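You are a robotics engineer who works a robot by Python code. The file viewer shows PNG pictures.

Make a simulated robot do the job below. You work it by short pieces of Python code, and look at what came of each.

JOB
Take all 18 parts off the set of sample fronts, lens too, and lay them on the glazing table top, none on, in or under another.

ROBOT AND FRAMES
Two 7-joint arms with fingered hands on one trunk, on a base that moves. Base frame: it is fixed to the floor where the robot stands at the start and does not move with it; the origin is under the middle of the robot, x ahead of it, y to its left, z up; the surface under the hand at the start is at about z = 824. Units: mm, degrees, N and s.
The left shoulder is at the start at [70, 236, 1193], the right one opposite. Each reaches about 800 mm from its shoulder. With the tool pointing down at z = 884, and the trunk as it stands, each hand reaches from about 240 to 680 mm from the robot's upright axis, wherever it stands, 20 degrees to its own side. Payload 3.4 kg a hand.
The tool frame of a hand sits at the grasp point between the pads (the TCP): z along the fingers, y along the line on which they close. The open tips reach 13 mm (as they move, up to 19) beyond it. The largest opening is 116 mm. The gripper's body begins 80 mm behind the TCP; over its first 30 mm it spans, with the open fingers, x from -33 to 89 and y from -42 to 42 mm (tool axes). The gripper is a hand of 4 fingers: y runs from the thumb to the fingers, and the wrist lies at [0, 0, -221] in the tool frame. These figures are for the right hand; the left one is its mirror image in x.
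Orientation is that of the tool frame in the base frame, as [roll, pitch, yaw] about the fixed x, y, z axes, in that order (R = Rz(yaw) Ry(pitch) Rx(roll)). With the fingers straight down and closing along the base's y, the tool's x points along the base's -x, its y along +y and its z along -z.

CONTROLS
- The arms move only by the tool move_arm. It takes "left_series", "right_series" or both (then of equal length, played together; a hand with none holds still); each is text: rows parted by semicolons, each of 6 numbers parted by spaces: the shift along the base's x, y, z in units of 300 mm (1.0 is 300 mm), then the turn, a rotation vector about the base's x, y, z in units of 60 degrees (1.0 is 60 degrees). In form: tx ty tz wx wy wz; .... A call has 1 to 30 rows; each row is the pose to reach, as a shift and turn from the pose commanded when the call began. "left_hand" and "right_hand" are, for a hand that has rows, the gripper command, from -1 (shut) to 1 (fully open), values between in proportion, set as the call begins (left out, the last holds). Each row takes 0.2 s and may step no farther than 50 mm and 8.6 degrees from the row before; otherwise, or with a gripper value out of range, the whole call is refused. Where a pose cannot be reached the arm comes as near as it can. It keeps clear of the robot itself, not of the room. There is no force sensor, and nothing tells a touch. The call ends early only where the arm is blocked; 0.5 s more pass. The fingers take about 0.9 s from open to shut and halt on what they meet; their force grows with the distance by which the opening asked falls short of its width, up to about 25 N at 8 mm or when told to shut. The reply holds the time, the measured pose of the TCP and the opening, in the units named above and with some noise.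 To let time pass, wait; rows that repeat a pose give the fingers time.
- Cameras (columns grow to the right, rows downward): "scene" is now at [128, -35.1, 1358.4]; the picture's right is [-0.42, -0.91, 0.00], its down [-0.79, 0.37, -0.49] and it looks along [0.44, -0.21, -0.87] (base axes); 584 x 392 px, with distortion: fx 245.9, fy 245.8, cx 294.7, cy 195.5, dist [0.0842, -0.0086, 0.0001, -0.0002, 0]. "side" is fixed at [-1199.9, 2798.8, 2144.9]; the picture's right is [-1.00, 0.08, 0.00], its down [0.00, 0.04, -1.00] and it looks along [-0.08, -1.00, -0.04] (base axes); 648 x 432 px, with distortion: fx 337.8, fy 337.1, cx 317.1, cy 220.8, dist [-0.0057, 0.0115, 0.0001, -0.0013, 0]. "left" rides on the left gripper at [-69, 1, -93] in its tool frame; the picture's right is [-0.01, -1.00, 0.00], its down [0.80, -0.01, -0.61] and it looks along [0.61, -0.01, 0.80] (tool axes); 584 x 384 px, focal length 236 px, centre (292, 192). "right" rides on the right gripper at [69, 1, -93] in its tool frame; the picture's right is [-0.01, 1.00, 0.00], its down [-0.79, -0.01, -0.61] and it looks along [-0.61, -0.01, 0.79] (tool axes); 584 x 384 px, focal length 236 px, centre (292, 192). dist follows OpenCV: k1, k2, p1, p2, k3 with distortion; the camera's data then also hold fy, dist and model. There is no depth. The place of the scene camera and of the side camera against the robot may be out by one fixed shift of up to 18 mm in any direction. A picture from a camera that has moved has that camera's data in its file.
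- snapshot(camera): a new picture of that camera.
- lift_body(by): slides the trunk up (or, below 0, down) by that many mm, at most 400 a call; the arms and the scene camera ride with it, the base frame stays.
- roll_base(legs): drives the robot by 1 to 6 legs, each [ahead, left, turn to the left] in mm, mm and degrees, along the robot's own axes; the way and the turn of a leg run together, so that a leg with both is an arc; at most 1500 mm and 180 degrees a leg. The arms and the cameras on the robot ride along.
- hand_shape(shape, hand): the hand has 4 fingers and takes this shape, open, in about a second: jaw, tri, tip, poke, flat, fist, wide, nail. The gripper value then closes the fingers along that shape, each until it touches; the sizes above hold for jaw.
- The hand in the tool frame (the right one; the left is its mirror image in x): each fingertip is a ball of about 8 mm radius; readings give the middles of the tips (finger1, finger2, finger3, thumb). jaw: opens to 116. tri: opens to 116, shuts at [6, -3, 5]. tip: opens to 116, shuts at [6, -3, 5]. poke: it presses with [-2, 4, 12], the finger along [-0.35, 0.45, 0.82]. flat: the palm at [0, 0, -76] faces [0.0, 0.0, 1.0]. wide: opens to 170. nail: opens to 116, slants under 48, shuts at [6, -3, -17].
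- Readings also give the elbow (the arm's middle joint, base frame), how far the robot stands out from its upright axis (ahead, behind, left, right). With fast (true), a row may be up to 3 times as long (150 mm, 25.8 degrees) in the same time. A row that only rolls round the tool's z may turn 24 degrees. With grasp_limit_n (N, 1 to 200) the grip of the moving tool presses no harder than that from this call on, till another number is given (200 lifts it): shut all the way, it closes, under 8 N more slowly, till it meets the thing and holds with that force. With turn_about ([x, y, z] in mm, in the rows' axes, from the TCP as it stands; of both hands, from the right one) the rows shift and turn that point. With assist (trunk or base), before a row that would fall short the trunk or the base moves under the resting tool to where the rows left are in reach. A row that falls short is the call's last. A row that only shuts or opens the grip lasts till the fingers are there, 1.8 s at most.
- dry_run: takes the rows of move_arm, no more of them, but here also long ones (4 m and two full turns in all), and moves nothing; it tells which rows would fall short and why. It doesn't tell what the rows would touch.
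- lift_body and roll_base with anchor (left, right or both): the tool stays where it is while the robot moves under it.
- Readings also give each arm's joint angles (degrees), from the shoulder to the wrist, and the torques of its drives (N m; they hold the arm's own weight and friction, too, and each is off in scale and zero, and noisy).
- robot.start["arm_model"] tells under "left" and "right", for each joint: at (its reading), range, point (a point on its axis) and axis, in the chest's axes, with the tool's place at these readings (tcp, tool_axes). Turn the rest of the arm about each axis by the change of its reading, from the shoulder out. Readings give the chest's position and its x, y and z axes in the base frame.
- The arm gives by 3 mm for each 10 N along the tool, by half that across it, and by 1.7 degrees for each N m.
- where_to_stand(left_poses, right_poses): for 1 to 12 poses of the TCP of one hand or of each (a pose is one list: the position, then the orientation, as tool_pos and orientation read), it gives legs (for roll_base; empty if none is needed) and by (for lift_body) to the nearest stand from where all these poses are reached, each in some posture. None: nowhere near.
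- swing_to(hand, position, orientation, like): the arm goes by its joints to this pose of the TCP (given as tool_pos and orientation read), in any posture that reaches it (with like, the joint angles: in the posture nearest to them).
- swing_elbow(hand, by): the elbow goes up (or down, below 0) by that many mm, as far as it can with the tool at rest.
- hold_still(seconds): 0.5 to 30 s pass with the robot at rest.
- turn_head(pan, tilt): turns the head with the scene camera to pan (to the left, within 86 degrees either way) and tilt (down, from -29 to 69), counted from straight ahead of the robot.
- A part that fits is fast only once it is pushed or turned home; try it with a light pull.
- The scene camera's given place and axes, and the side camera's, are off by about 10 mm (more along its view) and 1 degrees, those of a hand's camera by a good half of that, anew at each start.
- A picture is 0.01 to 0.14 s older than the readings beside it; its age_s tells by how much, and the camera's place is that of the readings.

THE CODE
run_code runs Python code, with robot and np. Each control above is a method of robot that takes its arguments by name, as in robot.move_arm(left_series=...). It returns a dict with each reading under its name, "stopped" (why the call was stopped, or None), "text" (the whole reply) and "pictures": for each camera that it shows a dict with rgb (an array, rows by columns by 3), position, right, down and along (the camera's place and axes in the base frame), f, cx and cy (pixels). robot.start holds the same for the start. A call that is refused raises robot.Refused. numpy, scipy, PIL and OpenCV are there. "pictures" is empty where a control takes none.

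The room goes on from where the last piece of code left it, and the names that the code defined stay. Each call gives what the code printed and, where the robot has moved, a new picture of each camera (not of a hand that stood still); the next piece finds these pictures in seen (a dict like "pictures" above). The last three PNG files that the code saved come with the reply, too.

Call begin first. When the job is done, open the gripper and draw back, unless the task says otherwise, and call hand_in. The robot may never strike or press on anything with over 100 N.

Request:
begin()

```text
The code runs in /workdir/runs/start0.
time_s: 0.0
left_tool_pos: [507.2, 161.7, 1084.8]
left_orientation: [-180.0, -0.1, 179.9]
left_grip_width: 116.0
left_shape: jaw
left_fingertips: [[-19.3, 66.1, 4.8], [19.0, 65.5, 5.0], [18.7, -66.1, 4.4], [-19.3, -65.5, 5.1]]
left_joint angles: [93.1, 36.1, -74.0, 88.3, -88.0, 107.8, -37.1]
left_joint torques: [10.86, -0.26, 6.62, -0.08, -0.03, -0.01, 0.08]
left_elbow: [307.8, 376.6, 1215.4]
right_tool_pos: [425.5, -238.3, 1149.1]
right_orientation: [179.9, 0.0, 180.0]
right_grip_width: 115.9
right_shape: jaw
right_fingertips: [[19.5, 66.8, 5.0], [-19.2, 66.5, 5.4], [-19.1, -65.1, 4.9], [19.3, -66.0, 5.0]]
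right_joint angles: [-14.5, 146.5, 25.6, 105.8, -37.2, 77.4, 120.6]
right_joint torques: [7.43, 2.28, 3.19, -3.77, 0.11, 0.08, 0.15]
right_elbow: [153.0, -378.5, 1413.7]
trunk travel left (down, up): [-700.0, 240.0]
robot x, y, heading: [0.4, 1.9, 0.2]
stands out: [602.0, 263.0, 447.0, 452.0]
chest position: [3.4, -0.6, 1193.1]
chest axes: [[1.0, 0.0, -0.0027], [0.0, 1.0, 0.0002], [0.0027, -0.0002, 1.0]]
head pan, tilt: [-25.1, 60.7]
at 0 s; pictures: scene, right, left, side
```

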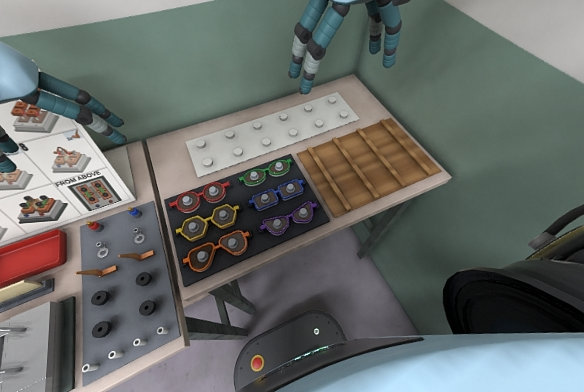

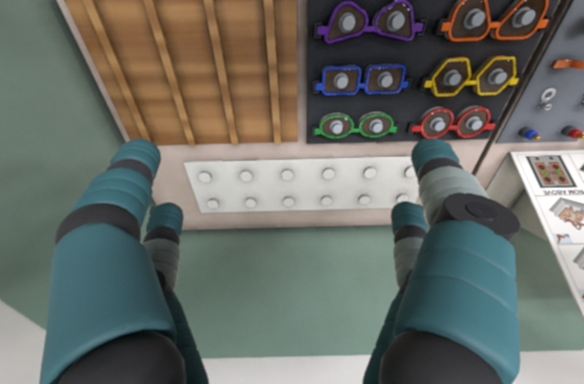

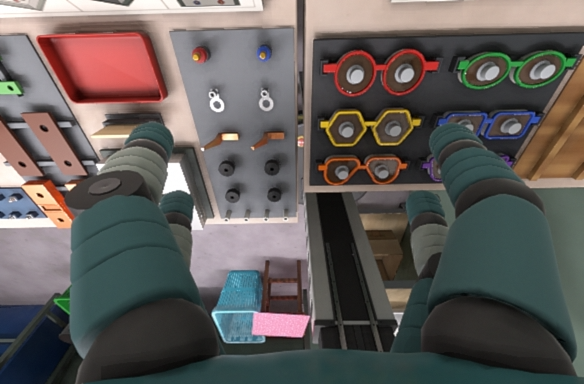

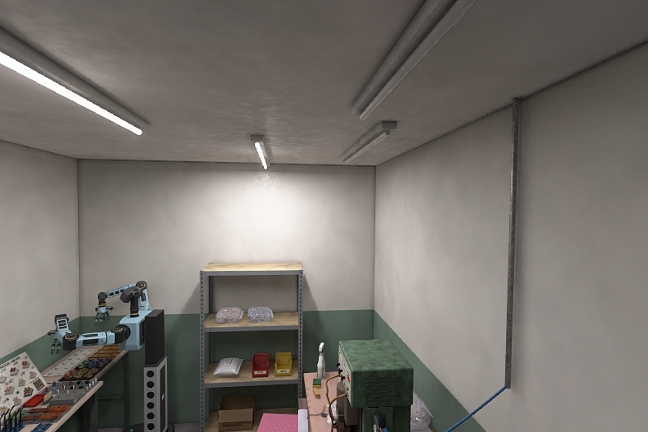

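```python
import cv2, json
from PIL import Image
def save(p,name,s=2,crop=None):
    a=p['rgb'] if isinstance(p,dict) else p
    if crop: a=a[crop[1]:crop[3],crop[0]:crop[2]]
    Image.fromarray(a).resize((int(a.shape[1]*s),int(a.shape[0]*s)),Image.LANCZOS).save(name)
st=robot.start
print(st.keys())
for k,p in st['pictures'].items():
    print(k,{a:b for a,b in p.items() if a!='rgb'})
print(st['arm_model'])
save(st['pictures']['scene'],'a.png',4,(140,60,470,320))
save(st['pictures']['right'],'b.png',3,(100,0,584,250))
save(st['pictures']['left'],'c.png',3,(150,0,584,240))
```

```text
dict_keys(['stopped', 'text', 'time_s', 'left_tool_pos', 'left_orientation', 'left_grip_width', 'left_shape', 'left_fingertips', 'left_joint angles', 'left_joint torques', 'left_elbow', 'right_tool_pos', 'right_orientation', 'right_grip_width', 'right_shape', 'right_fingertips', 'right_joint angles', 'right_joint torques', 'right_elbow', 'trunk travel left (down, up)', 'robot x, y, heading', 'stands out', 'chest position', 'chest axes', 'head pan, tilt', 'pictures', 'arm_model'])
scene {'position': array([ 128. ,  -35.1, 1358.4]), 'right': array([-0.4246, -0.9054,  0.001 ]), 'down': array([-0.7906,  0.3702, -0.4877]), 'along': array([ 0.4412, -0.2079, -0.873 ]), 'f': 245.9, 'cx': 294.7, 'cy': 195.5, 'fy': 245.8, 'dist': array([ 0.0842, -0.0086,  0.0001, -0.0002,  0.    ]), 'model': 'radial', 'age_s': 0.036}
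right {'position': array([ 356.2, -238. , 1242.3]), 'right': array([0.0104, 1.    , 0.0011]), 'down': array([ 0.7935, -0.009 ,  0.6085]), 'along': array([ 0.6084, -0.0055, -0.7936]), 'f': 235.8, 'cx': 292.0, 'cy': 192.0, 'age_s': 0.025}
left {'position': array([ 575.6,  161.7, 1179.5]), 'right': array([ 1.05e-02, -1.00e+00, -8.00e-04]), 'down': array([-0.794 , -0.0088,  0.6078]), 'along': array([-0.6078, -0.0057, -0.7942]), 'f': 235.8, 'cx': 292.0, 'cy': 192.0, 'age_s': 0.026}
side {'position': array([-1199.9,  2798.8,  2144.9]), 'right': array([-0.9968,  0.0804,  0.    ]), 'down': array([ 0.0031,  0.0378, -0.9993]), 'along': array([-0.0804, -0.996 , -0.038 ]), 'f': 337.8, 'cx': 317.1, 'cy': 220.8, 'fy': 337.1, 'dist': array([-0.0057,  0.0115,  0.0001, -0.0013,  0.    ]), 'model': 'radial', 'age_s': 0.1}
{'left': {'at': [93.09, 36.09, -74.01, 88.34, -87.99, 107.8, -37.08], 'range': [[-66.0, 170.0], [-23.0, 147.0], [-147.0, 147.0], [2.0, 144.0], [-164.0, 164.0], [-115.0, 115.0], [-172.0, 172.0]], 'point': [[66.8, 169.4, 0.2], [66.8, 236.3, 0.2], [133.0, 284.6, 4.0], [303.2, 375.2, 21.5], [381.5, 318.9, 52.5], [499.7, 162.2, 116.2], [500.0, 162.2, 61.2]], 'axis': [[0.0, -1.0, 0.0002], [-0.0566, 0.0002, 0.9984], [-0.8068, -0.5891, -0.0457], [0.2164, -0.2227, -0.9506], [-0.5729, 0.7594, -0.3084], [0.7976, 0.6031, 0.0033], [-0.0044, 0.0003, 1.0]], 'slides': [False, False, False, False, False, False, False], 'tcp': [500.7, 162.1, -105.3], 'tool_axes': [[-1.0, -0.0002, -0.0044], [-0.0002, 1.0, -0.0003], [0.0044, -0.0003, -1.0]]}, 'right': {'at': [-14.47, 146.5, 25.6, 105.76, -37.18, 77.45, 120.6], 'range': [[-66.0, 170.0], [-23.0, 147.0], [-147.0, 147.0], [2.0, 144.0], [-164.0, 164.0], [-115.0, 115.0], [-172.0, 172.0]], 'point': [[66.8, -169.0, 0.3], [66.8, -235.9, 0.3], [83.7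, -281.1, 66.6], [149.9, -376.5, 221.6], [244.6, -340.6, 223.4], [418.3, -238.1, 179.6], [418.6, -238.1, 124.6]], 'axis': [[0.0, -1.0, 0.0002], [-0.9689, 0.0, 0.2473], [0.2062, -0.5518, 0.8081], [-0.2956, 0.7521, 0.589], [0.8417, 0.4967, -0.2118], [-0.5086, 0.861, -0.002], [0.0059, 0.0012, -1.0]], 'slides': [False, False, False, False, False, False, False], 'tcp': [419.6, -237.9, -41.8], 'tool_axes': [[-1.0, 0.0005, -0.0059], [0.0005, 1.0, 0.0012], [0.0059, 0.0012, -1.0]]}}
at 0 s; pictures: a.png, b.png, c.png
```

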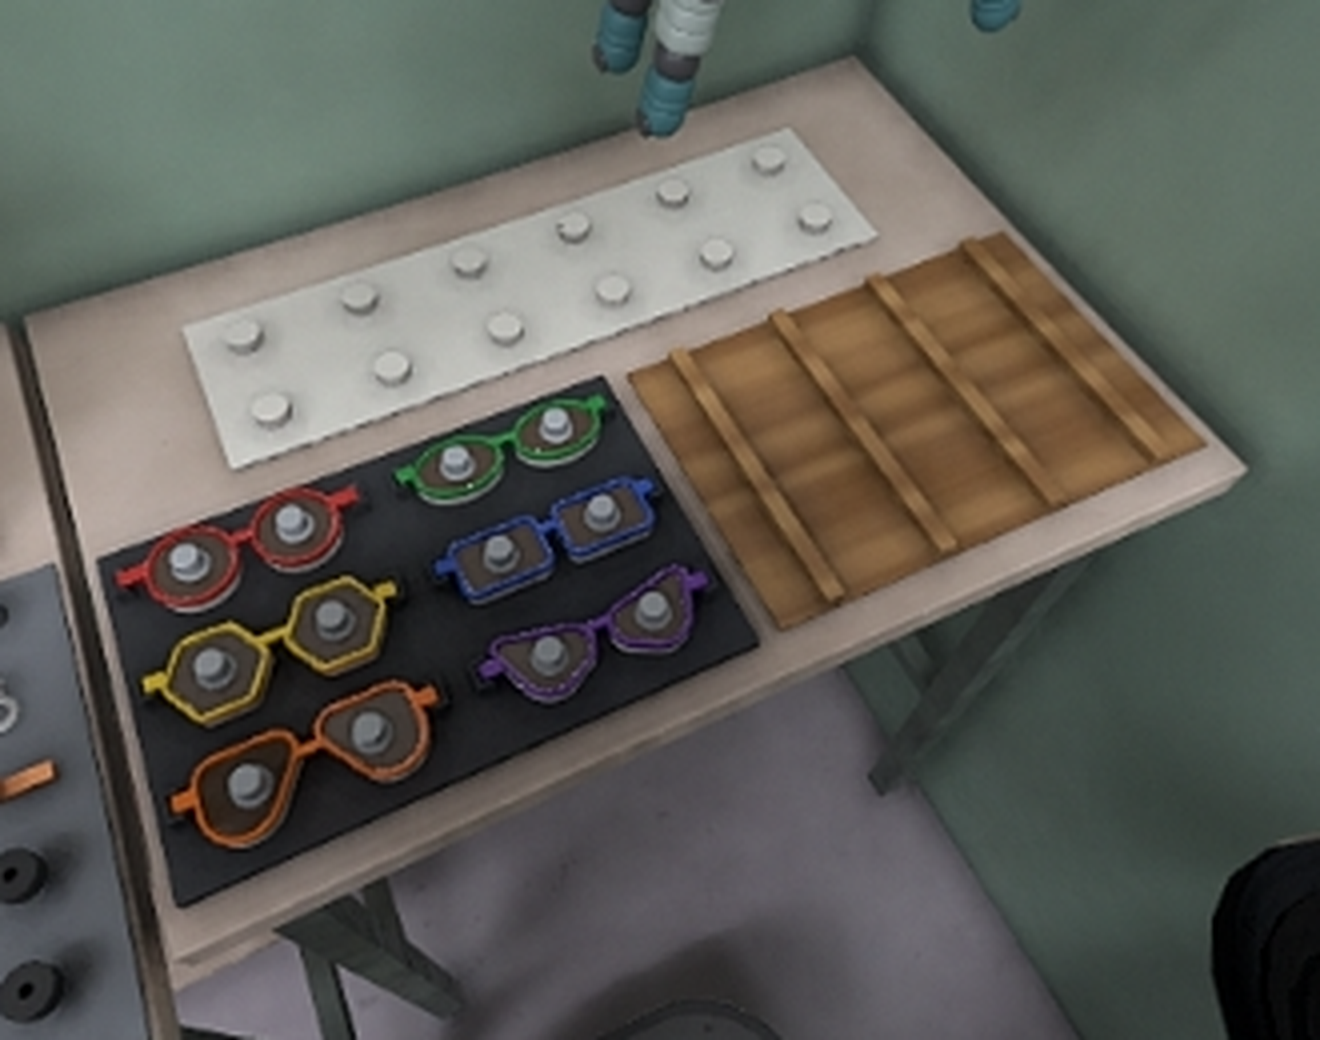

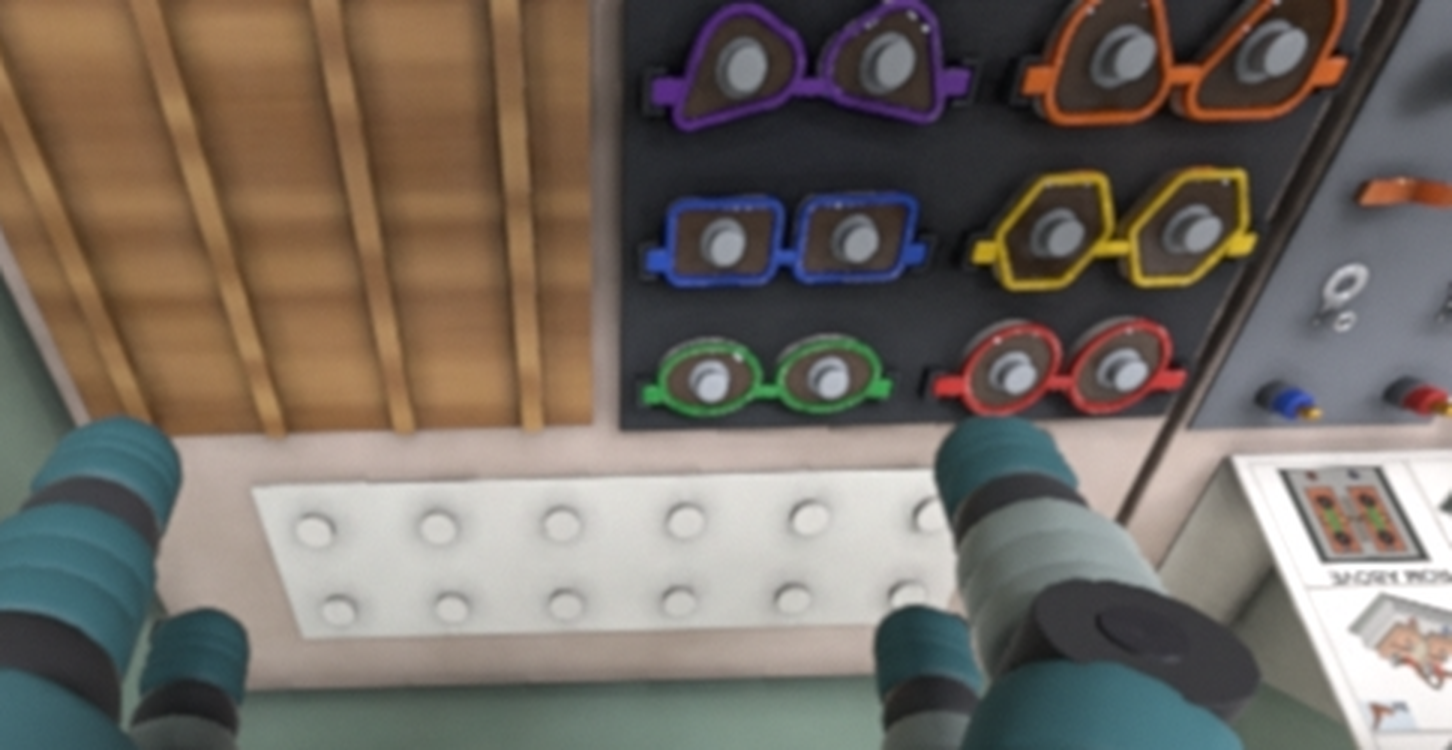

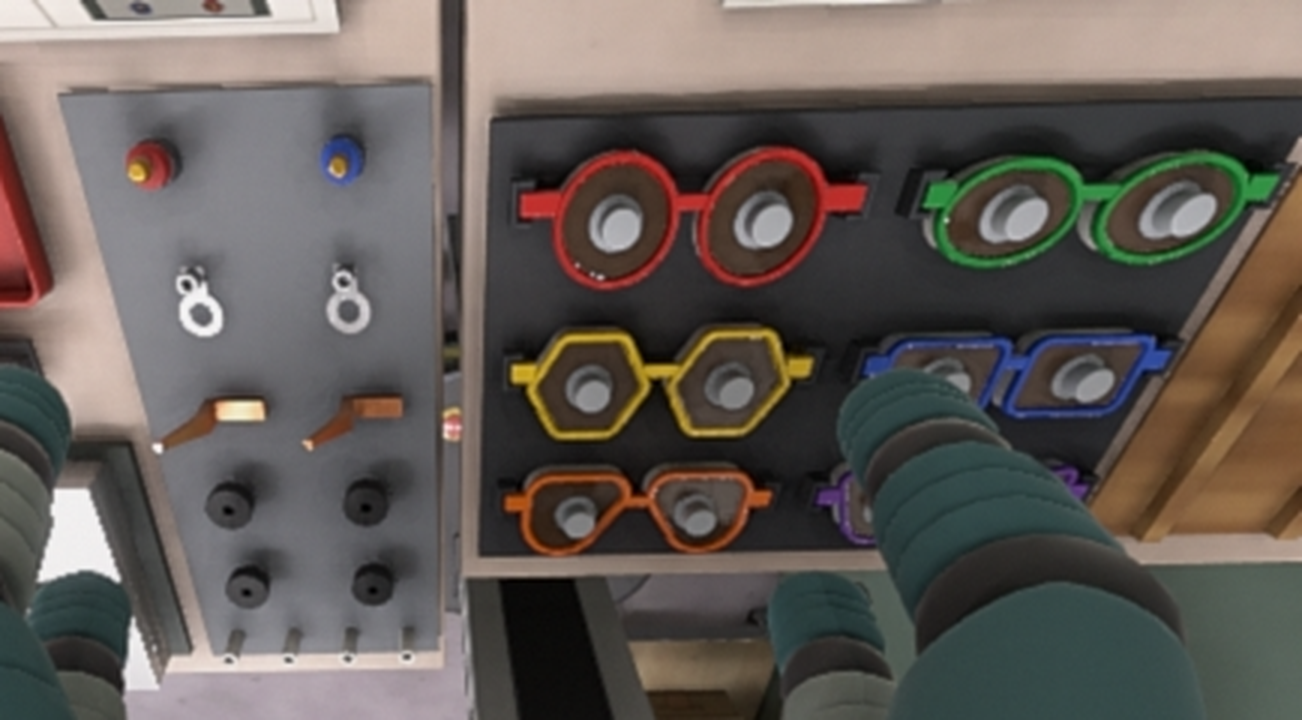

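```python
from scipy.spatial.transform import Rotation as Rot
from PIL import ImageDraw
def proj(p,X):
    X=np.asarray(X,float); d=X-p['position']
    x=d@p['right']; y=d@p['down']; z=d@p['along']
    z=np.where(z>1,z,np.nan)
    x=x/z;y=y/z
    if 'dist' in p:
        k1,k2,p1,p2,k3=p['dist']; r2=x*x+y*y
        g=1+k1*r2+k2*r2*r2+k3*r2**3
        g=np.where(r2<4.5,g,np.nan)
        x,y=x*g+2*p1*x*y+p2*(r2+2*x*x), y*g+p1*(r2+2*y*y)+2*p2*x*y
    return np.stack([p['cx']+p['f']*x,p['cy']+p.get('fy',p['f'])*y],-1)
def ray(p,u,v):
    x=(u-p['cx'])/p['f']; y=(v-p['cy'])/p.get('fy',p['f'])
    if 'dist' in p:
        K=np.array([[p['f'],0,p['cx']],[0,p['fy'],p['cy']],[0,0,1]])
        x,y=cv2.undistortPoints(np.array([[[u,v]]],float),K,p['dist']).ravel()
    d=p['right']*x+p['down']*y+p['along']
    return d/np.linalg.norm(d)
def hit(p,u,v,z):
    d=ray(p,u,v); return p['position']+d*(z-p['position'][2])/d[2]
def ortho(p,z,xr,yr,s=2,name=None,grid=50):
    # picture: up = +x, left = +y
    xs=np.arange(xr[1],xr[0],-1/s); ys=np.arange(yr[1],yr[0],-1/s)
    Y,X=np.meshgrid(ys,xs)
    uv=proj(p,np.stack([X,Y,np.full_like(X,z)],-1))
    uv=np.nan_to_num(uv,nan=-100).astype(np.float32)
    im=cv2.remap(p['rgb'],uv[...,0],uv[...,1],cv2.INTER_CUBIC)
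    if name:
        I=Image.fromarray(im); D=ImageDraw.Draw(I,'RGBA')
        if grid:
            for x in np.arange(np.ceil(xr[0]/grid)*grid,xr[1],grid):
                D.line([(0,(xr[1]-x)*s),(I.width,(xr[1]-x)*s)],fill=(0,255,255,90)); D.text((2,(xr[1]-x)*s),str(int(x)),fill=(255,255,0))
            for y in np.arange(np.ceil(yr[0]/grid)*grid,yr[1],grid):
                D.line([((yr[1]-y)*s,0),((yr[1]-y)*s,I.height)],fill=(0,255,255,90)); D.text(((yr[1]-y)*s+2,2),str(int(y)),fill=(255,255,0))
        I.save(name)
    return im
P0=st['pictures']
ortho(P0['scene'],824,(200,800),(-620,250),1.5,'a.png')
ortho(P0['right'],824,(200,800),(-620,250),1.5,'b.png')
ortho(P0['left'],824,(200,800),(-620,250),1.5,'c.png')
```

```text
at 0 s; pictures: a.png, b.png, c.png
```

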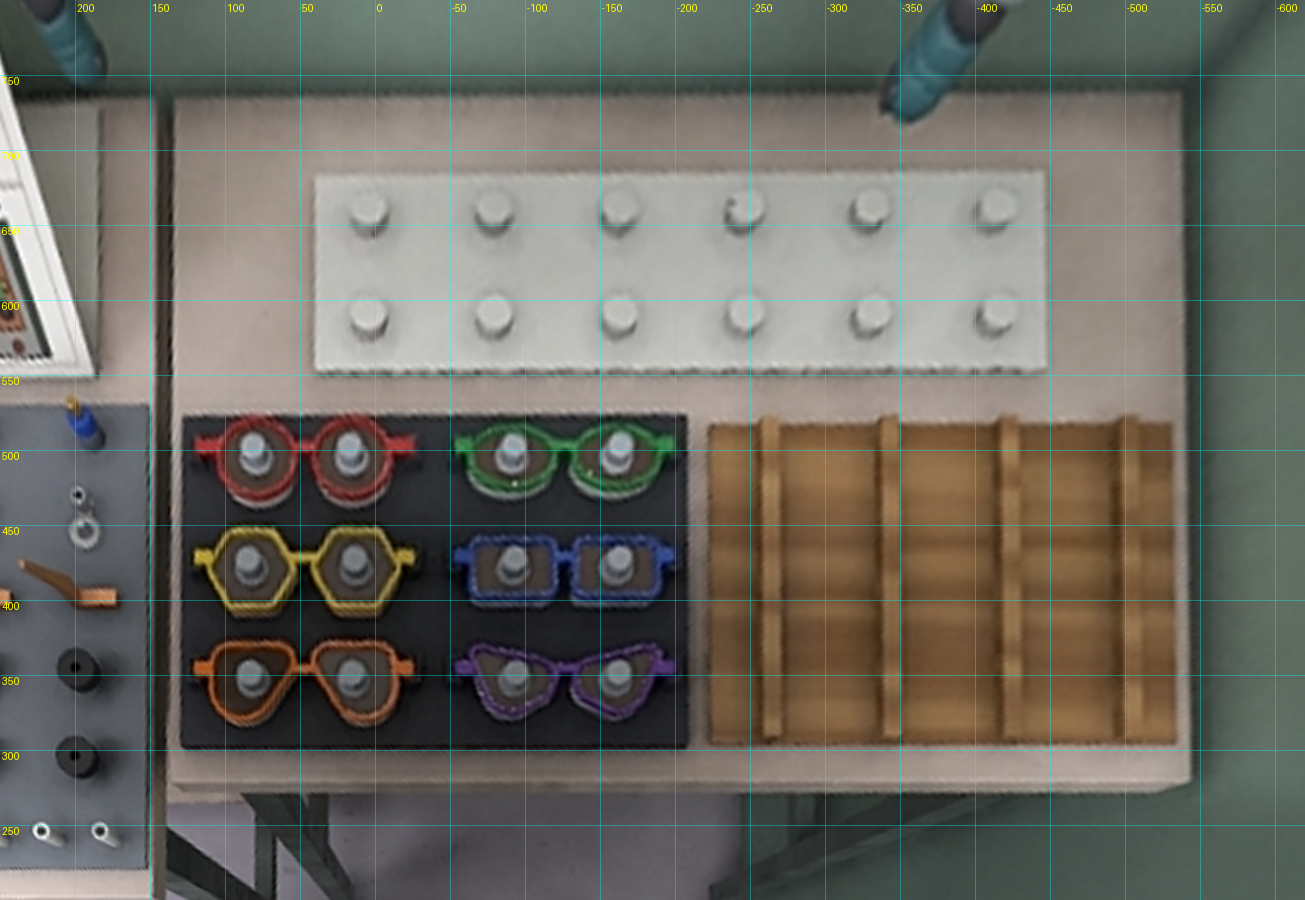

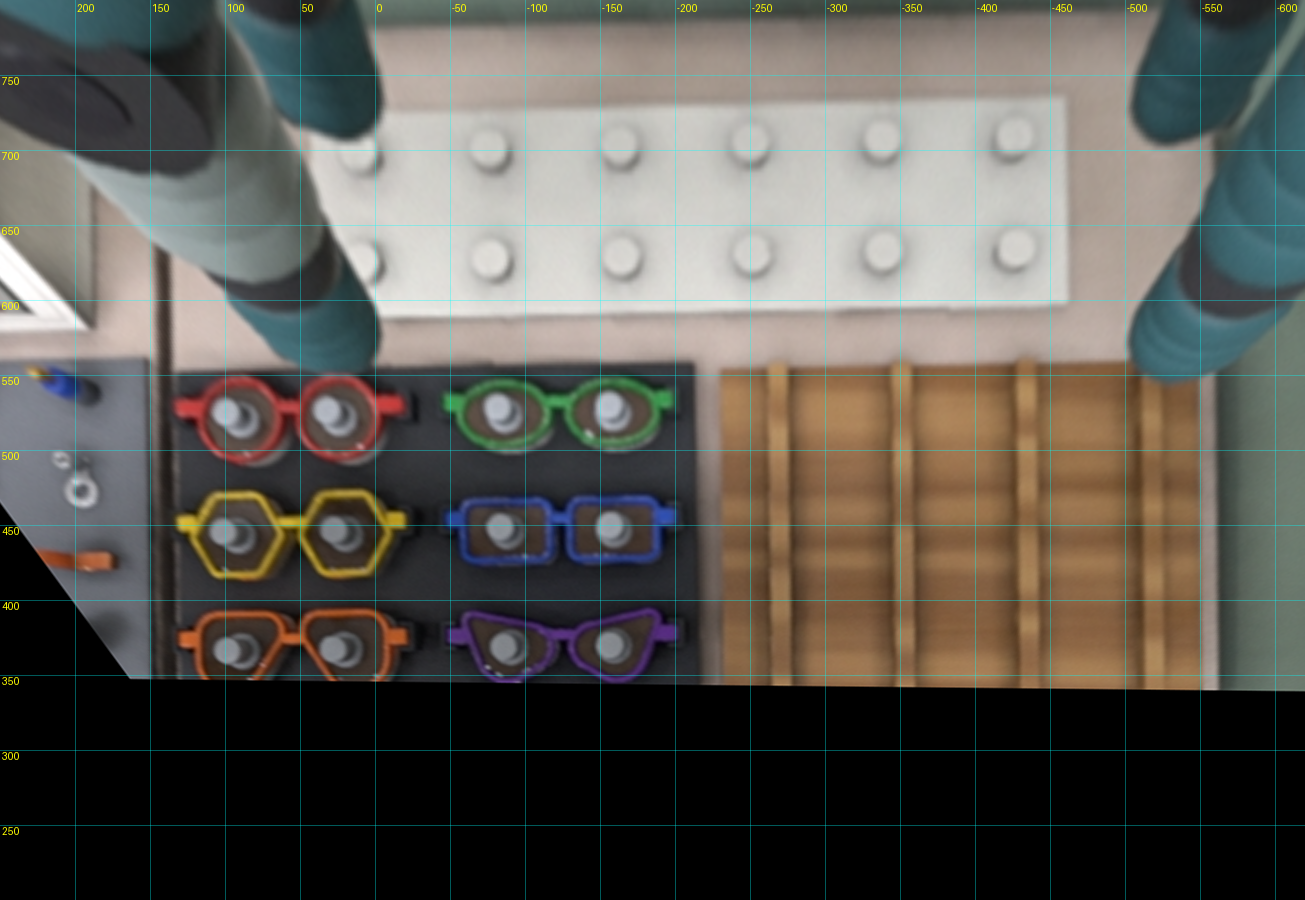

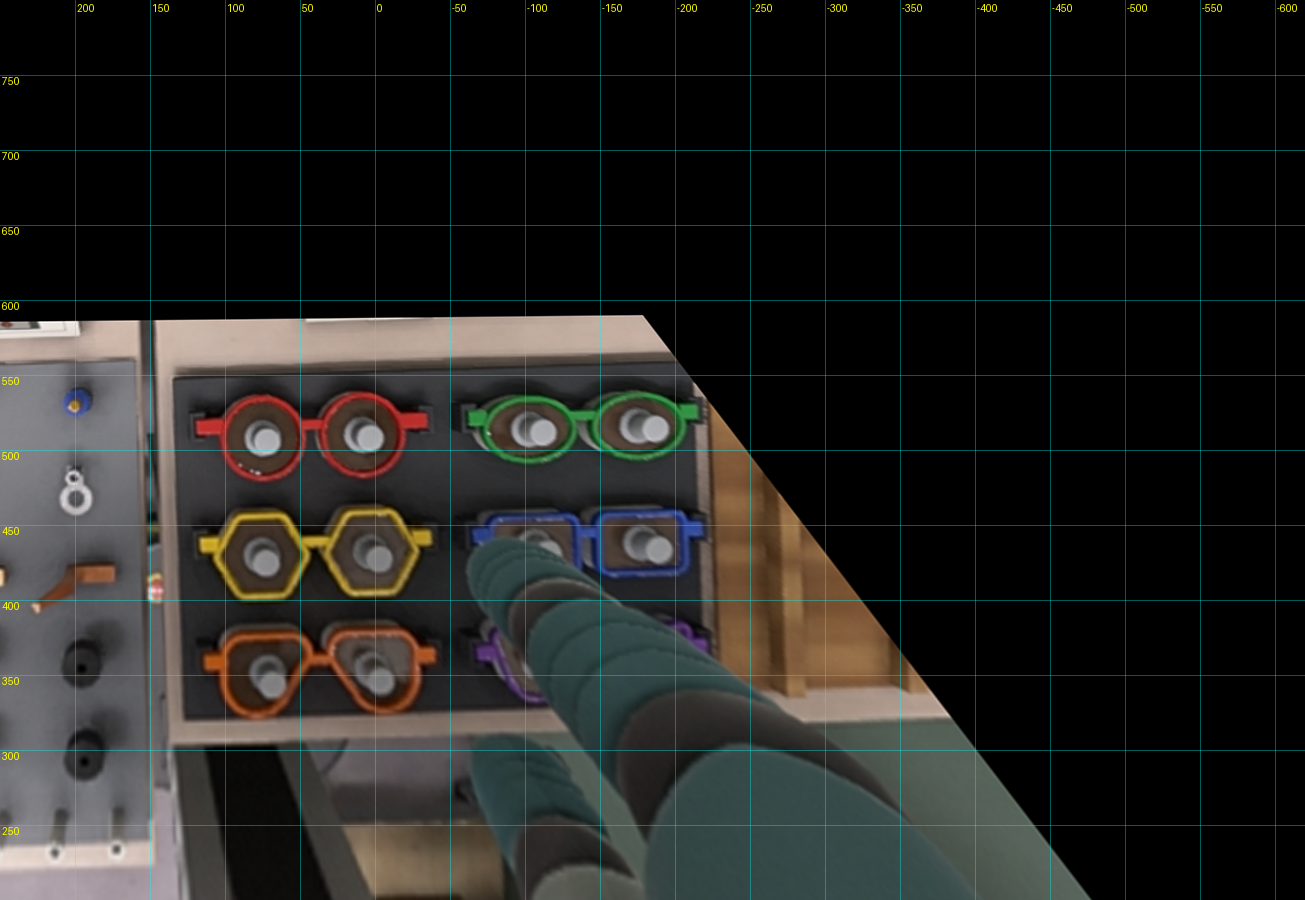

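```python
import time
R_=lambda rpy: Rot.from_euler('xyz',rpy,degrees=True)
last=st
cmd={h:[np.array(st[h+'_tool_pos'],float),R_(st[h+'_orientation'])] for h in ('left','right')}
def upd(r):
    global last
    if 'left_tool_pos' in r: last=r
    if r.get('stopped'): print('STOPPED:',r['stopped'])
    return r
def sync(h=None):
    for k in ([h] if h else ['left','right']):
        cmd[k]=[np.array(last[k+'_tool_pos'],float),R_(last[k+'_orientation'])]
def rows_for(h,wps,step=40,astep=7):
    p0,R0=cmd[h]; p,R=p0,R0; out=[]
    for w in wps:
        q=np.array(w[0],float); Q=w[1] if w[1] is not None else R
        s=w[2] if len(w)>2 else step
        dv=(Q*R.inv()).as_rotvec()
        n=int(max(1,np.ceil(np.linalg.norm(q-p)/s),np.ceil(np.degrees(np.linalg.norm(dv))/astep)))
        for i in range(1,n+1):
            out.append((p+(q-p)*i/n,Rot.from_rotvec(dv*i/n)*R))
        p,R=q,Q
    return out
def fmt(h,rows):
    p0,R0=cmd[h]
    return '; '.join(' '.join('%.5f'%v for v in np.r_[(p-p0)/300,np.degrees((R*R0.inv()).as_rotvec())/60]) for p,R in rows)
def gv(w): return float(np.clip(w/58-1,-1,1))
def go(h,wps,grip=None,step=40,hold=0,quiet=False,**kw):
    rows=rows_for(h,wps,step); rows+= [rows[-1]]*hold
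    while rows:
        part,rows=rows[:30],rows[30:]
        a={h+'_series':fmt(h,part)}
        if grip is not None: a[h+'_hand']=grip
        r=upd(robot.move_arm(**a,**kw))
        cmd[h]=[part[-1][0].copy(),part[-1][1]]
        err=np.array(r[h+'_tool_pos'])-cmd[h][0]
        if r.get('stopped') or np.linalg.norm(err)>8:
            print('short',h,err.round(1),r['text'][:400]); sync(h); break
    if not quiet: show(h)
    return r
def show(h):
    r=last
    print(h,'pos',r[h+'_tool_pos'],'err',(np.array(r[h+'_tool_pos'])-cmd[h][0]).round(1),'ori',r[h+'_orientation'],'w',r[h+'_grip_width'],'t',r['time_s'])
def dry(h,wps):
    rows=[(np.array(w[0],float),w[1]) for w in wps]
    return robot.dry_run(**{h+'_series':fmt(h,rows)})['text']
DOWN=R_([180,0,180])
def ori(yaw=0,tilt=0,roll=0):
    # tilt>0: fingers point toward +x ; roll>0: fingers point toward +y; yaw about z applied first
    return Rot.from_euler('x',roll,degrees=True)*Rot.from_euler('y',-tilt,degrees=True)*Rot.from_euler('z',yaw,degrees=True)*DOWN
r=upd(robot.hand_shape(shape='tip',hand='right')); print(r['text'])
r=upd(robot.hand_shape(shape='tip',hand='left'))
views=[]
def snap(c):
    r=robot.snapshot(camera=c); p=r['pictures'][c]
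    if c in('left','right'):
        p['tp']=np.array(r.get(c+'_tool_pos',last[c+'_tool_pos'])); p['to']=r.get(c+'_orientation',last[c+'_orientation'])
    p['cam']=c
    return p
r=robot.snapshot(camera='right'); print(r.keys(), r['text'])
r=go('right',[([440,-130,1000],ori(0,-15))])
print(r['text'])
```

```text
time_s: 0.9
left_tool_pos: [507.5, 161.9, 1085.3]
left_orientation: [-180.0, -0.1, 179.9]
left_grip_width: 116.0
left_shape: jaw
left_fingertips: [[-19.3, 66.1, 4.8], [19.0, 65.5, 5.0], [18.7, -66.1, 4.4], [-19.3, -65.5, 5.1]]
left_joint angles: [93.2, 36.0, -74.0, 88.1, -88.0, 107.9, -37.2]
left_joint torques: [11.11, -0.01, 5.99, 0.1, -0.13, -0.06, 0.04]
left_elbow: [309.8, 375.2, 1215.5]
right_tool_pos: [425.8, -238.0, 1149.5]
right_orientation: [179.9, 0.0, 180.0]
right_grip_width: 115.9
right_shape: tip
right_fingertips: [[19.5, 66.8, 5.0], [-19.2, 66.5, 5.4], [-19.1, -65.1, 4.9], [19.3, -66.0, 5.0]]
right_joint angles: [-14.6, 146.6, 25.7, 105.6, -37.1, 77.6, 120.5]
right_joint torques: [7.49, 2.45, 3.25, -3.73, 0.09, 0.05, 0.12]
right_elbow: [154.3, -376.7, 1414.6]
trunk travel left (down, up): [-700.0, 240.0]
robot x, y, heading: [0.4, 1.9, 0.2]
stands out: [603.0, 263.0, 447.0, 452.0]
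chest position: [3.4, -0.6, 1193.1]
chest axes: [[1.0, 0.0, -0.0027], [0.0, 1.0, 0.0002], [0.0027, -0.0002, 1.0]]
head pan, tilt: [-25.1, 60.7]
dict_keys(['stopped', 'text', 'taken', 'pictures']) taken
short right [-1.7 -6.5  9.7] time_s: 4.2
left_tool_pos: [506.7, 162.9, 1085.0]
left_orientation: [-180.0, -0.1, 179.9]
left_grip_width: 116.0
left_shape: tip
left_fingertips: [[-19.3, 66.1, 4.8], [19.0, 65.5, 5.0], [18.7, -66.1, 4.4], [-19.3, -65.5, 5.1]]
left_joint angles: [93.0, 36.2, -74.0, 88.5, -88.0, 107.8, -37.1]
left_joint torques: [11.17, -0.25, 6.33, -0.15, -0.08, -0.08, 0.03]
left_elbow: [302.2, 376.2, 1215.7]
righ
right pos [438.3, -136.5, 1009.7] err [0. 0. 0.] ori [180.0, -14.2, -180.0] w 115.9 t 4.2
time_s: 4.2
left_tool_pos: [506.7, 162.9, 1085.0]
left_orientation: [-180.0, -0.1, 179.9]
left_grip_width: 116.0
left_shape: tip
left_fingertips: [[-19.3, 66.1, 4.8], [19.0, 65.5, 5.0], [18.7, -66.1, 4.4], [-19.3, -65.5, 5.1]]
left_joint angles: [93.0, 36.2, -74.0, 88.5, -88.0, 107.8, -37.1]
left_joint torques: [11.17, -0.25, 6.33, -0.15, -0.08, -0.08, 0.03]
left_elbow: [302.2, 376.2, 1215.7]
right_tool_pos: [438.3, -136.5, 1009.7]
right_orientation: [180.0, -14.2, -180.0]
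right_grip_width: 115.9
right_shape: tip
right_fingertips: [[19.5, 66.8, 5.0], [-19.2, 66.5, 5.4], [-19.1, -65.1, 4.9], [19.3, -66.0, 5.0]]
right_joint angles: [-65.8, 146.5, 64.7, 95.2, -59.2, 85.7, 143.5]
right_joint torques: [11.83, -0.65, 5.09, -1.08, 0.34, 0.22, 0.11]
right_elbow: [297.1, -366.8, 1282.5]
right hand out of reach, approached as far as the arm can: row 5 (row 5: joint 1, 2 at its end (1 is at the shoulder); short by 10.0 mm and 1.0 degrees)
right joints allow a turn about the tool's z of: [30.0, -310.0]
trunk travel left (down, up): [-700.0, 240.0]
robot x, y, heading: [0.4, 1.9, 0.2]
stands out: [602.0, 263.0, 448.0, 439.0]
chest position: [4.5, -0.4, 1193.8]
chest axes: [[1.0, 0.0, -0.0032], [0.0, 1.0, -0.0001], [0.0032, 0.0001, 1.0]]
head pan, tilt: [-25.1, 60.7]
at 4 s; pictures: scene, right, side
```

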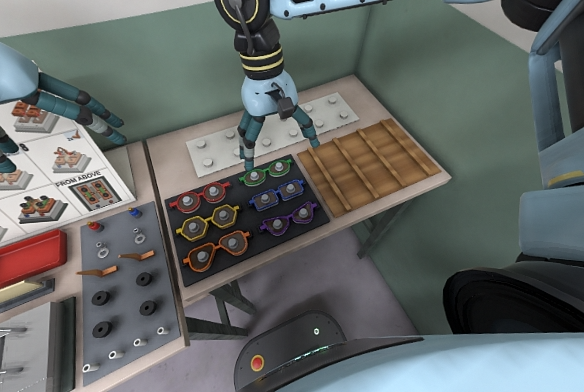

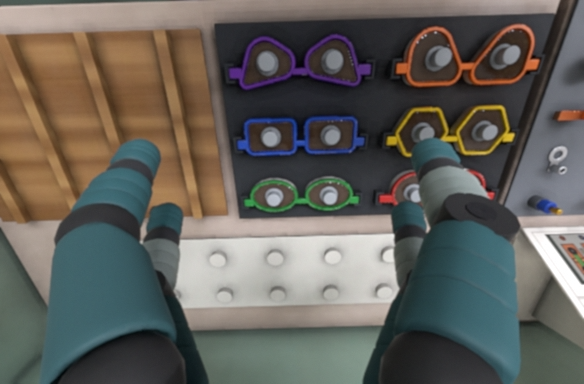

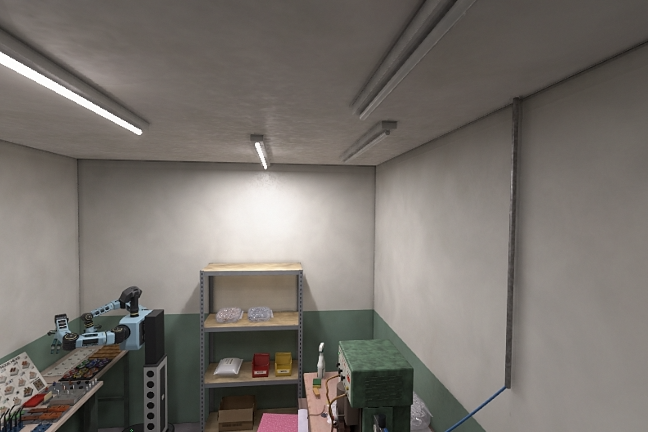

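```python
AM=st['arm_model']
def fk(h,q,chest=None):
    m=AM[h]; T=np.eye(4); pts=[]
    for i in range(7):
        a=np.array(m['axis'][i]); a/=np.linalg.norm(a); p=np.array(m['point'][i])
        pts.append((T@np.r_[p,1])[:3])
        Rm=Rot.from_rotvec(a*np.radians(q[i]-m['at'][i])).as_matrix()
        Ti=np.eye(4); Ti[:3,:3]=Rm; Ti[:3,3]=p-Rm@p; T=T@Ti
    tcp=(T@np.r_[m['tcp'],1])[:3]; A=T[:3,:3]@np.array(m['tool_axes']).T
    if chest is None: chest=(np.array(last['chest position']),np.array(last['chest axes']).T)
    c,C=chest
    return c+C@tcp,Rot.from_matrix(C@A),[c+C@p for p in pts]
from scipy.optimize import least_squares
def ik(h,p,R,q0,chest=None,w=0.02):
    rg=np.array(AM[h]['range']); q0=np.clip(q0,rg[:,0]+1,rg[:,1]-1)
    def f(q):
        a,B,_=fk(h,q,chest); return np.r_[a-p,np.degrees((B*R.inv()).as_rotvec())*3,(q-q0)*w]
    s=least_squares(f,q0,bounds=(rg[:,0],rg[:,1]))
    return s.x,np.linalg.norm(s.fun[:6])
print(fk('right',last['right_joint angles'])[0],last['right_tool_pos'])
rng=np.random.default_rng(0)
for h,p,R in [('right',[440,-130,1000],ori(0,-15)),('right',[440,-100,860],ori(0,0)),('left',[440,60,900],ori(180,0))]:
    rg=np.array(AM[h]['range']); print(h,p)
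    for i in range(10):
        q,e=ik(h,np.array(p),R,rng.uniform(rg[:,0],rg[:,1])*0.6+0.4*rg.mean(1))
        if e<2: print(q.round(),'margin',np.minimum(q-rg[:,0],rg[:,1]-q).min().round(),'elbow',fk(h,q)[2][3].round())
r=go('right',[(cmd['right'][0],None)],grip=gv(30),hold=3); print(r['right_fingertips'])
views.append(snap('right'))
save(views[-1],'a.png',2)
```

```text
[ 436.92064467 -136.31858685 1010.85997657] [438.3, -136.5, 1009.7]
right [440, -130, 1000]
[ 134.   14. -147.   93.  -29.   69.  125.] margin 0.0 elbow [ 283. -288. 1362.]
[ 72.  31. -64.  93. -91. 115. 151.] margin 0.0 elbow [ 311. -357. 1132.]
[  72.   31.  -64.   93.   89. -115.  -29.] margin 0.0 elbow [ 311. -357. 1131.]
[  72.   31.  -64.   93.   89. -115.  -29.] margin 0.0 elbow [ 311. -357. 1131.]
right [440, -100, 860]
[  78.   35.  -95.  102. -103.   80.  159.] margin 13.0 elbow [ 307. -368. 1140.]
[  43.   26.  -54.  102. -130.  106.  147.] margin 9.0 elbow [ 258. -336. 1018.]
[ 56.  32. -70. 102.  62. -96. -27.] margin 19.0 elbow [ 281. -360. 1065.]
[  31.   15.  -39.  102.   33. -115.  -45.] margin 0.0 elbow [ 228. -291.  975.]
[ 119.   10. -147.  102.  -59.   40.  151.] margin 0.0 elbow [ 321. -268. 1306.]
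left [440, 60, 900]
[  44.   16.  -49.  100.   46. -115.  -32.] margin 0.0 elbow [ 270.  288. 1011.]
[  44.   16.  -49.  100. -134.  115.  147.] margin 0.0 elbow [ 270.  288. 1011.]
[  44.   16.  -49.  100. -134.  115.  147.] margin 0.0 elbow [ 270.  288. 1011.]
[  45.   17.  -51.  100. -132.  114.  149.] margin 1.0 elbow [ 275.  294. 1018.]
right pos [438.2, -136.9, 1010.1] err [-0.1 -0.4  0.4] ori [180.0, -14.2, -180.0] w 29.6 t 6.4
[[19.1, 23.3, 4.7], [-19.0, 22.7, 5.1], [-19.4, -22.7, 5.0], [19.0, -22.9, 5.6]]
at 6 s; pictures: scene, right, side, a.png
```

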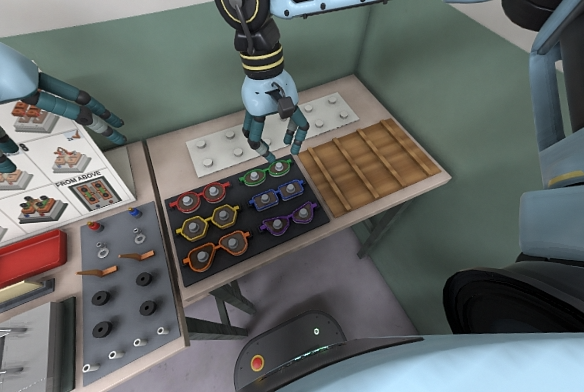

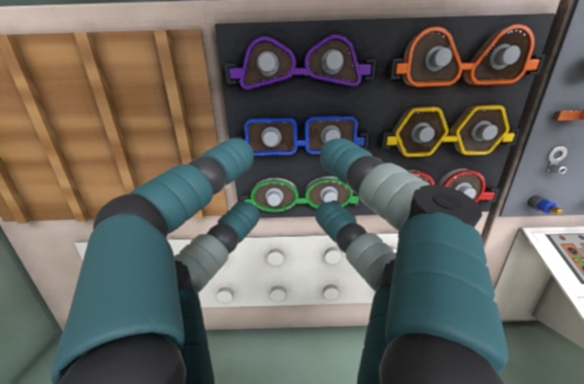

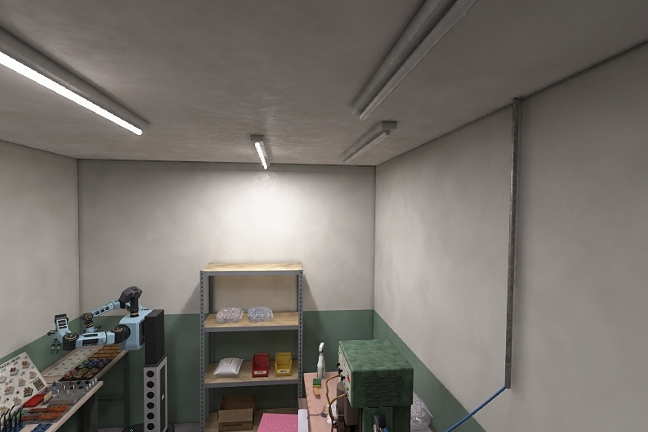

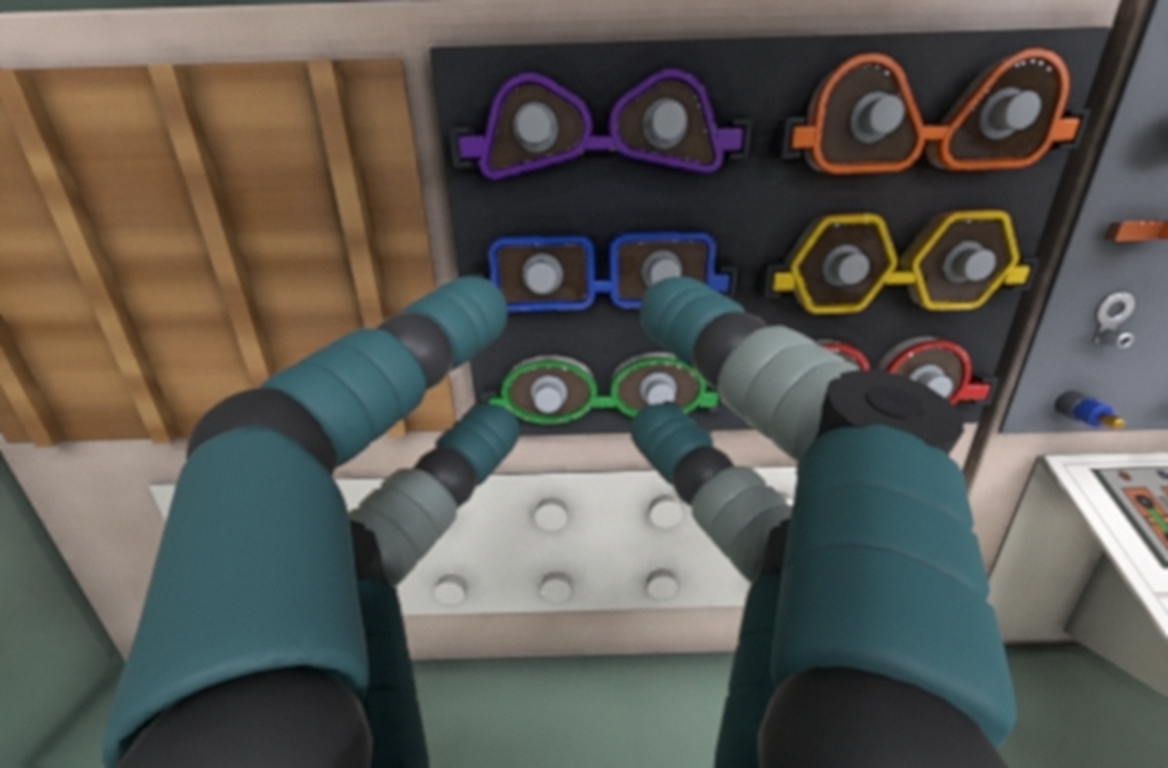

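```python
def grip(h,w,hold=1,**kw):
    return go(h,[(cmd[h][0],None)],grip=(gv(w) if w>0 else -1),hold=hold-1,quiet=True,**kw)
ims=[]
for sh in ['tip','tri','nail']:
    r=upd(robot.hand_shape(shape=sh,hand='right'))
    for w in [60,40,25,14,0]:
        r=grip('right',w); print(sh,w,r['right_grip_width'],r['right_fingertips'])
        if w in (25,0): ims.append(r['pictures']['right']['rgb'] if 'right' in r['pictures'] else snap('right')['rgb'])
save(np.vstack([np.hstack(ims[0:2]),np.hstack(ims[2:4]),np.hstack(ims[4:6])]),'a.png',1)
```

```text
tip 60 58.9 [[18.9, 36.6, 3.9], [-18.5, 37.4, 3.9], [-19.6, -36.7, 3.5], [19.2, -37.6, 3.5]]
tip 40 32.0 [[19.5, 19.2, 2.0], [-19.4, 18.8, 1.4], [-19.0, -19.3, 1.9], [18.9, -20.6, 3.3]]
tip 25 23.1 [[18.6, 20.2, 5.0], [-19.1, 19.3, 4.5], [-18.9, -20.2, 5.7], [18.2, -19.5, 6.0]]
tip 14 14.6 [[18.8, 14.1, 4.5], [-19.3, 14.4, 4.0], [-19.2, -14.5, 4.3], [18.4, -15.7, 3.8]]
tip 0 0.0 [[19.1, 4.3, 4.2], [-19.2, 4.6, 3.6], [-18.7, -4.9, 2.9], [18.9, -4.4, 4.1]]
tri 60 58.9 [[18.9, 37.4, 5.1], [-19.3, 37.9, 4.5], [-19.2, -38.0, 5.1], [19.0, -37.9, 5.1]]
tri 40 40.0 [[18.9, 27.2, 4.6], [-19.1, 27.4, 4.2], [-19.3, -28.4, 3.1], [18.8, -28.0, 5.1]]
tri 25 26.1 [[19.6, 19.0, 4.5], [-19.4, 19.9, 3.7], [-18.9, -20.0, 4.3], [19.2, -20.3, 2.6]]
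tri 14 12.7 [[18.7, 9.9, 2.9], [-19.0, 9.3, 3.1], [-19.0, -9.6, 2.7], [19.0, -12.7, 2.9]]
tri 0 0.0 [[19.7, 6.0, 4.4], [-19.0, 4.5, 3.8], [-19.5, -5.1, 3.6], [19.0, -3.7, 3.7]]
nail 60 58.8 [[19.5, 23.8, -8.7], [-19.6, 23.5, -7.5], [-18.2, -23.8, -7.5], [19.1, -27.6, -7.4]]
nail 40 39.1 [[19.1, 27.1, -15.7], [-18.5, 26.0, -16.6], [-19.3, -25.8, -15.7], [18.9, -27.0, -16.6]]
nail 25 24.8 [[18.3, 20.1, -17.6], [-19.7, 19.5, -17.8], [-18.0, -19.3, -18.0], [18.5, -20.0, -17.0]]
nail 14 14.1 [[18.9, 15.0, -17.8], [-19.1, 14.4, -18.2], [-18.8, -14.1, -17.9], [19.3, -15.5, -17.3]]
nail 0 0.1 [[19.1, 6.6, -18.4], [-18.5, 5.6, -18.1], [-18.5, -5.2, -17.8], [18.7, -3.4, -18.2]]
at 29 s; pictures: scene, right, side, a.png
```

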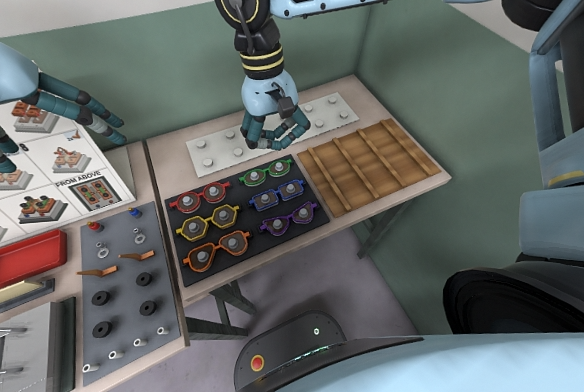

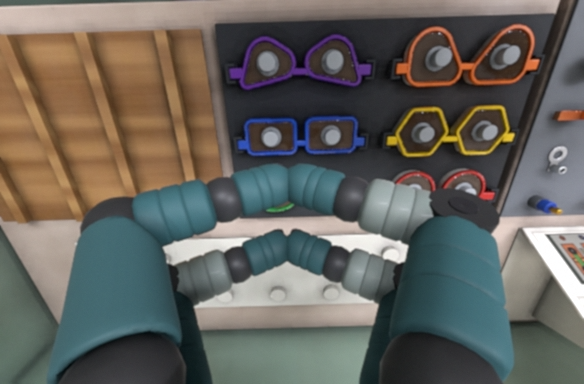

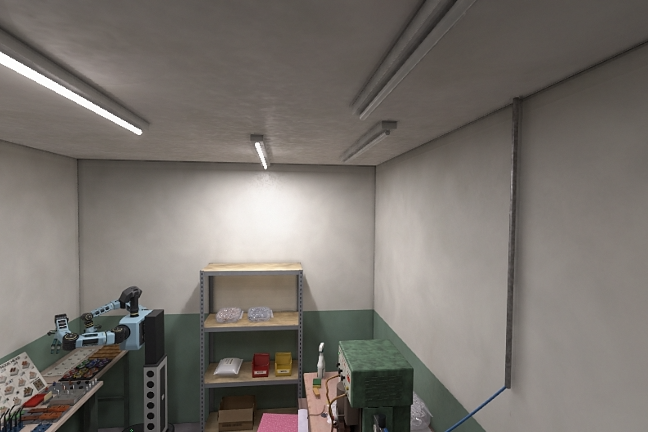

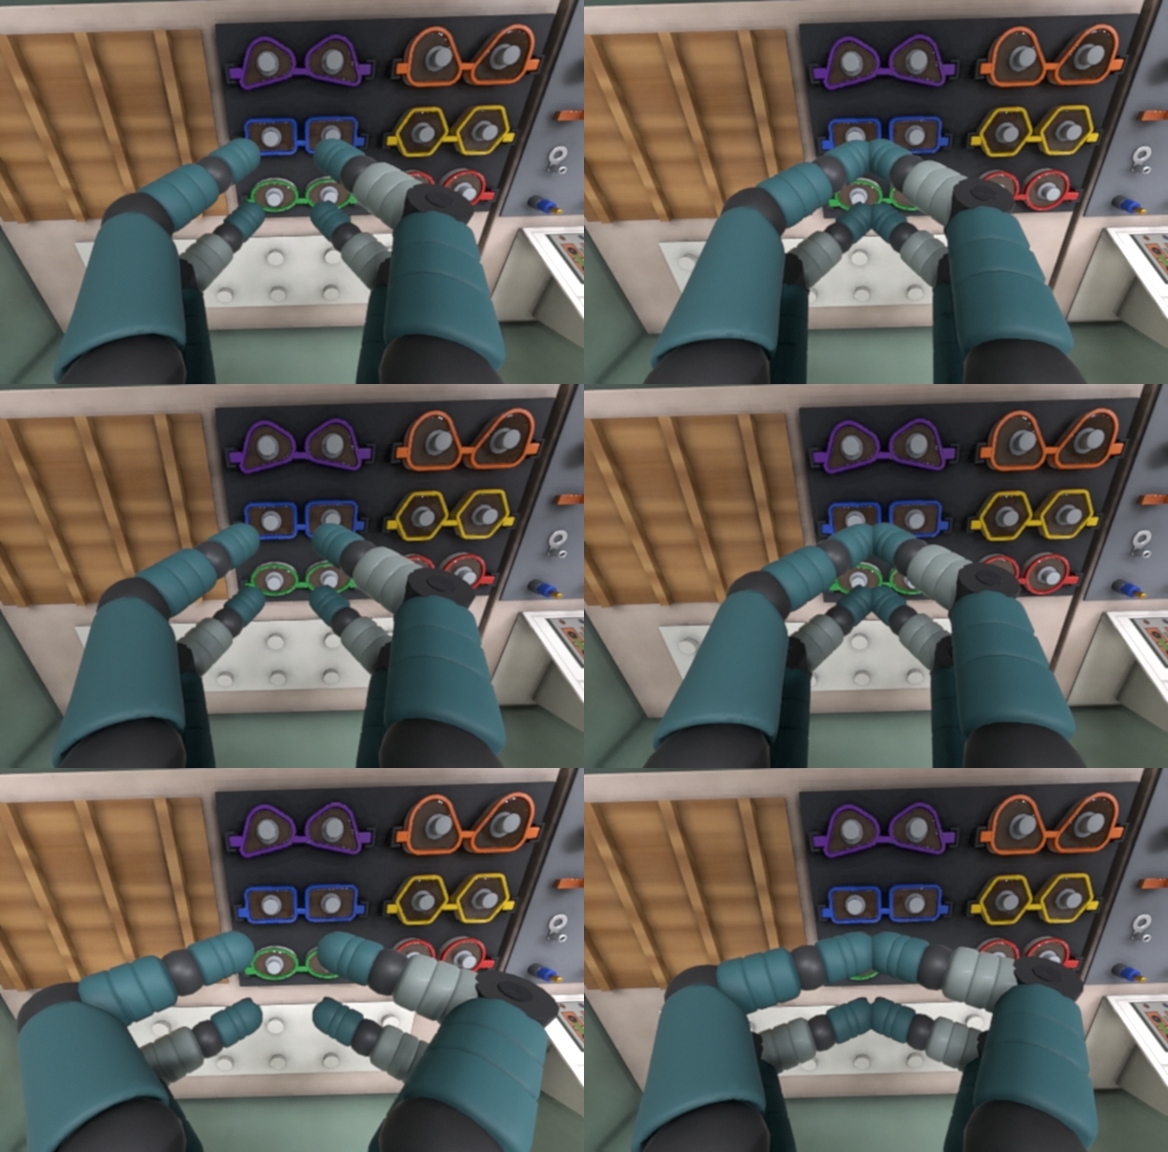

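```python
r=upd(robot.hand_shape(shape='jaw',hand='right'))
ims=[]
for pan,tilt in [(0,69),(60,60),(-70,55),(0,45)]:
    r=upd(robot.turn_head(pan=pan,tilt=tilt)); p=r['pictures']['scene']; p['cam']='scene'; ims.append(p)
save(np.vstack([np.hstack([ims[0]['rgb'],ims[1]['rgb']]),np.hstack([ims[2]['rgb'],ims[3]['rgb']])]),'a.png',1.4)
ortho(ims[0],0,(-100,900),(-700,600),1,'b.png',100)
save(snap('side'),'c.png',5,(0,260,220,432))
print(last['text'])
```

```text
Traceback (most recent call last):
  File "code6", line 5, in <module>
    r=upd(robot.turn_head(pan=pan,tilt=tilt)); p=r['pictures']['scene']; p['cam']='scene'; ims.append(p)
                                                 ~~~~~~~~~~~~~^^^^^^^^^
KeyError: 'scene'
at 31 s; pictures: scene, right, side
```

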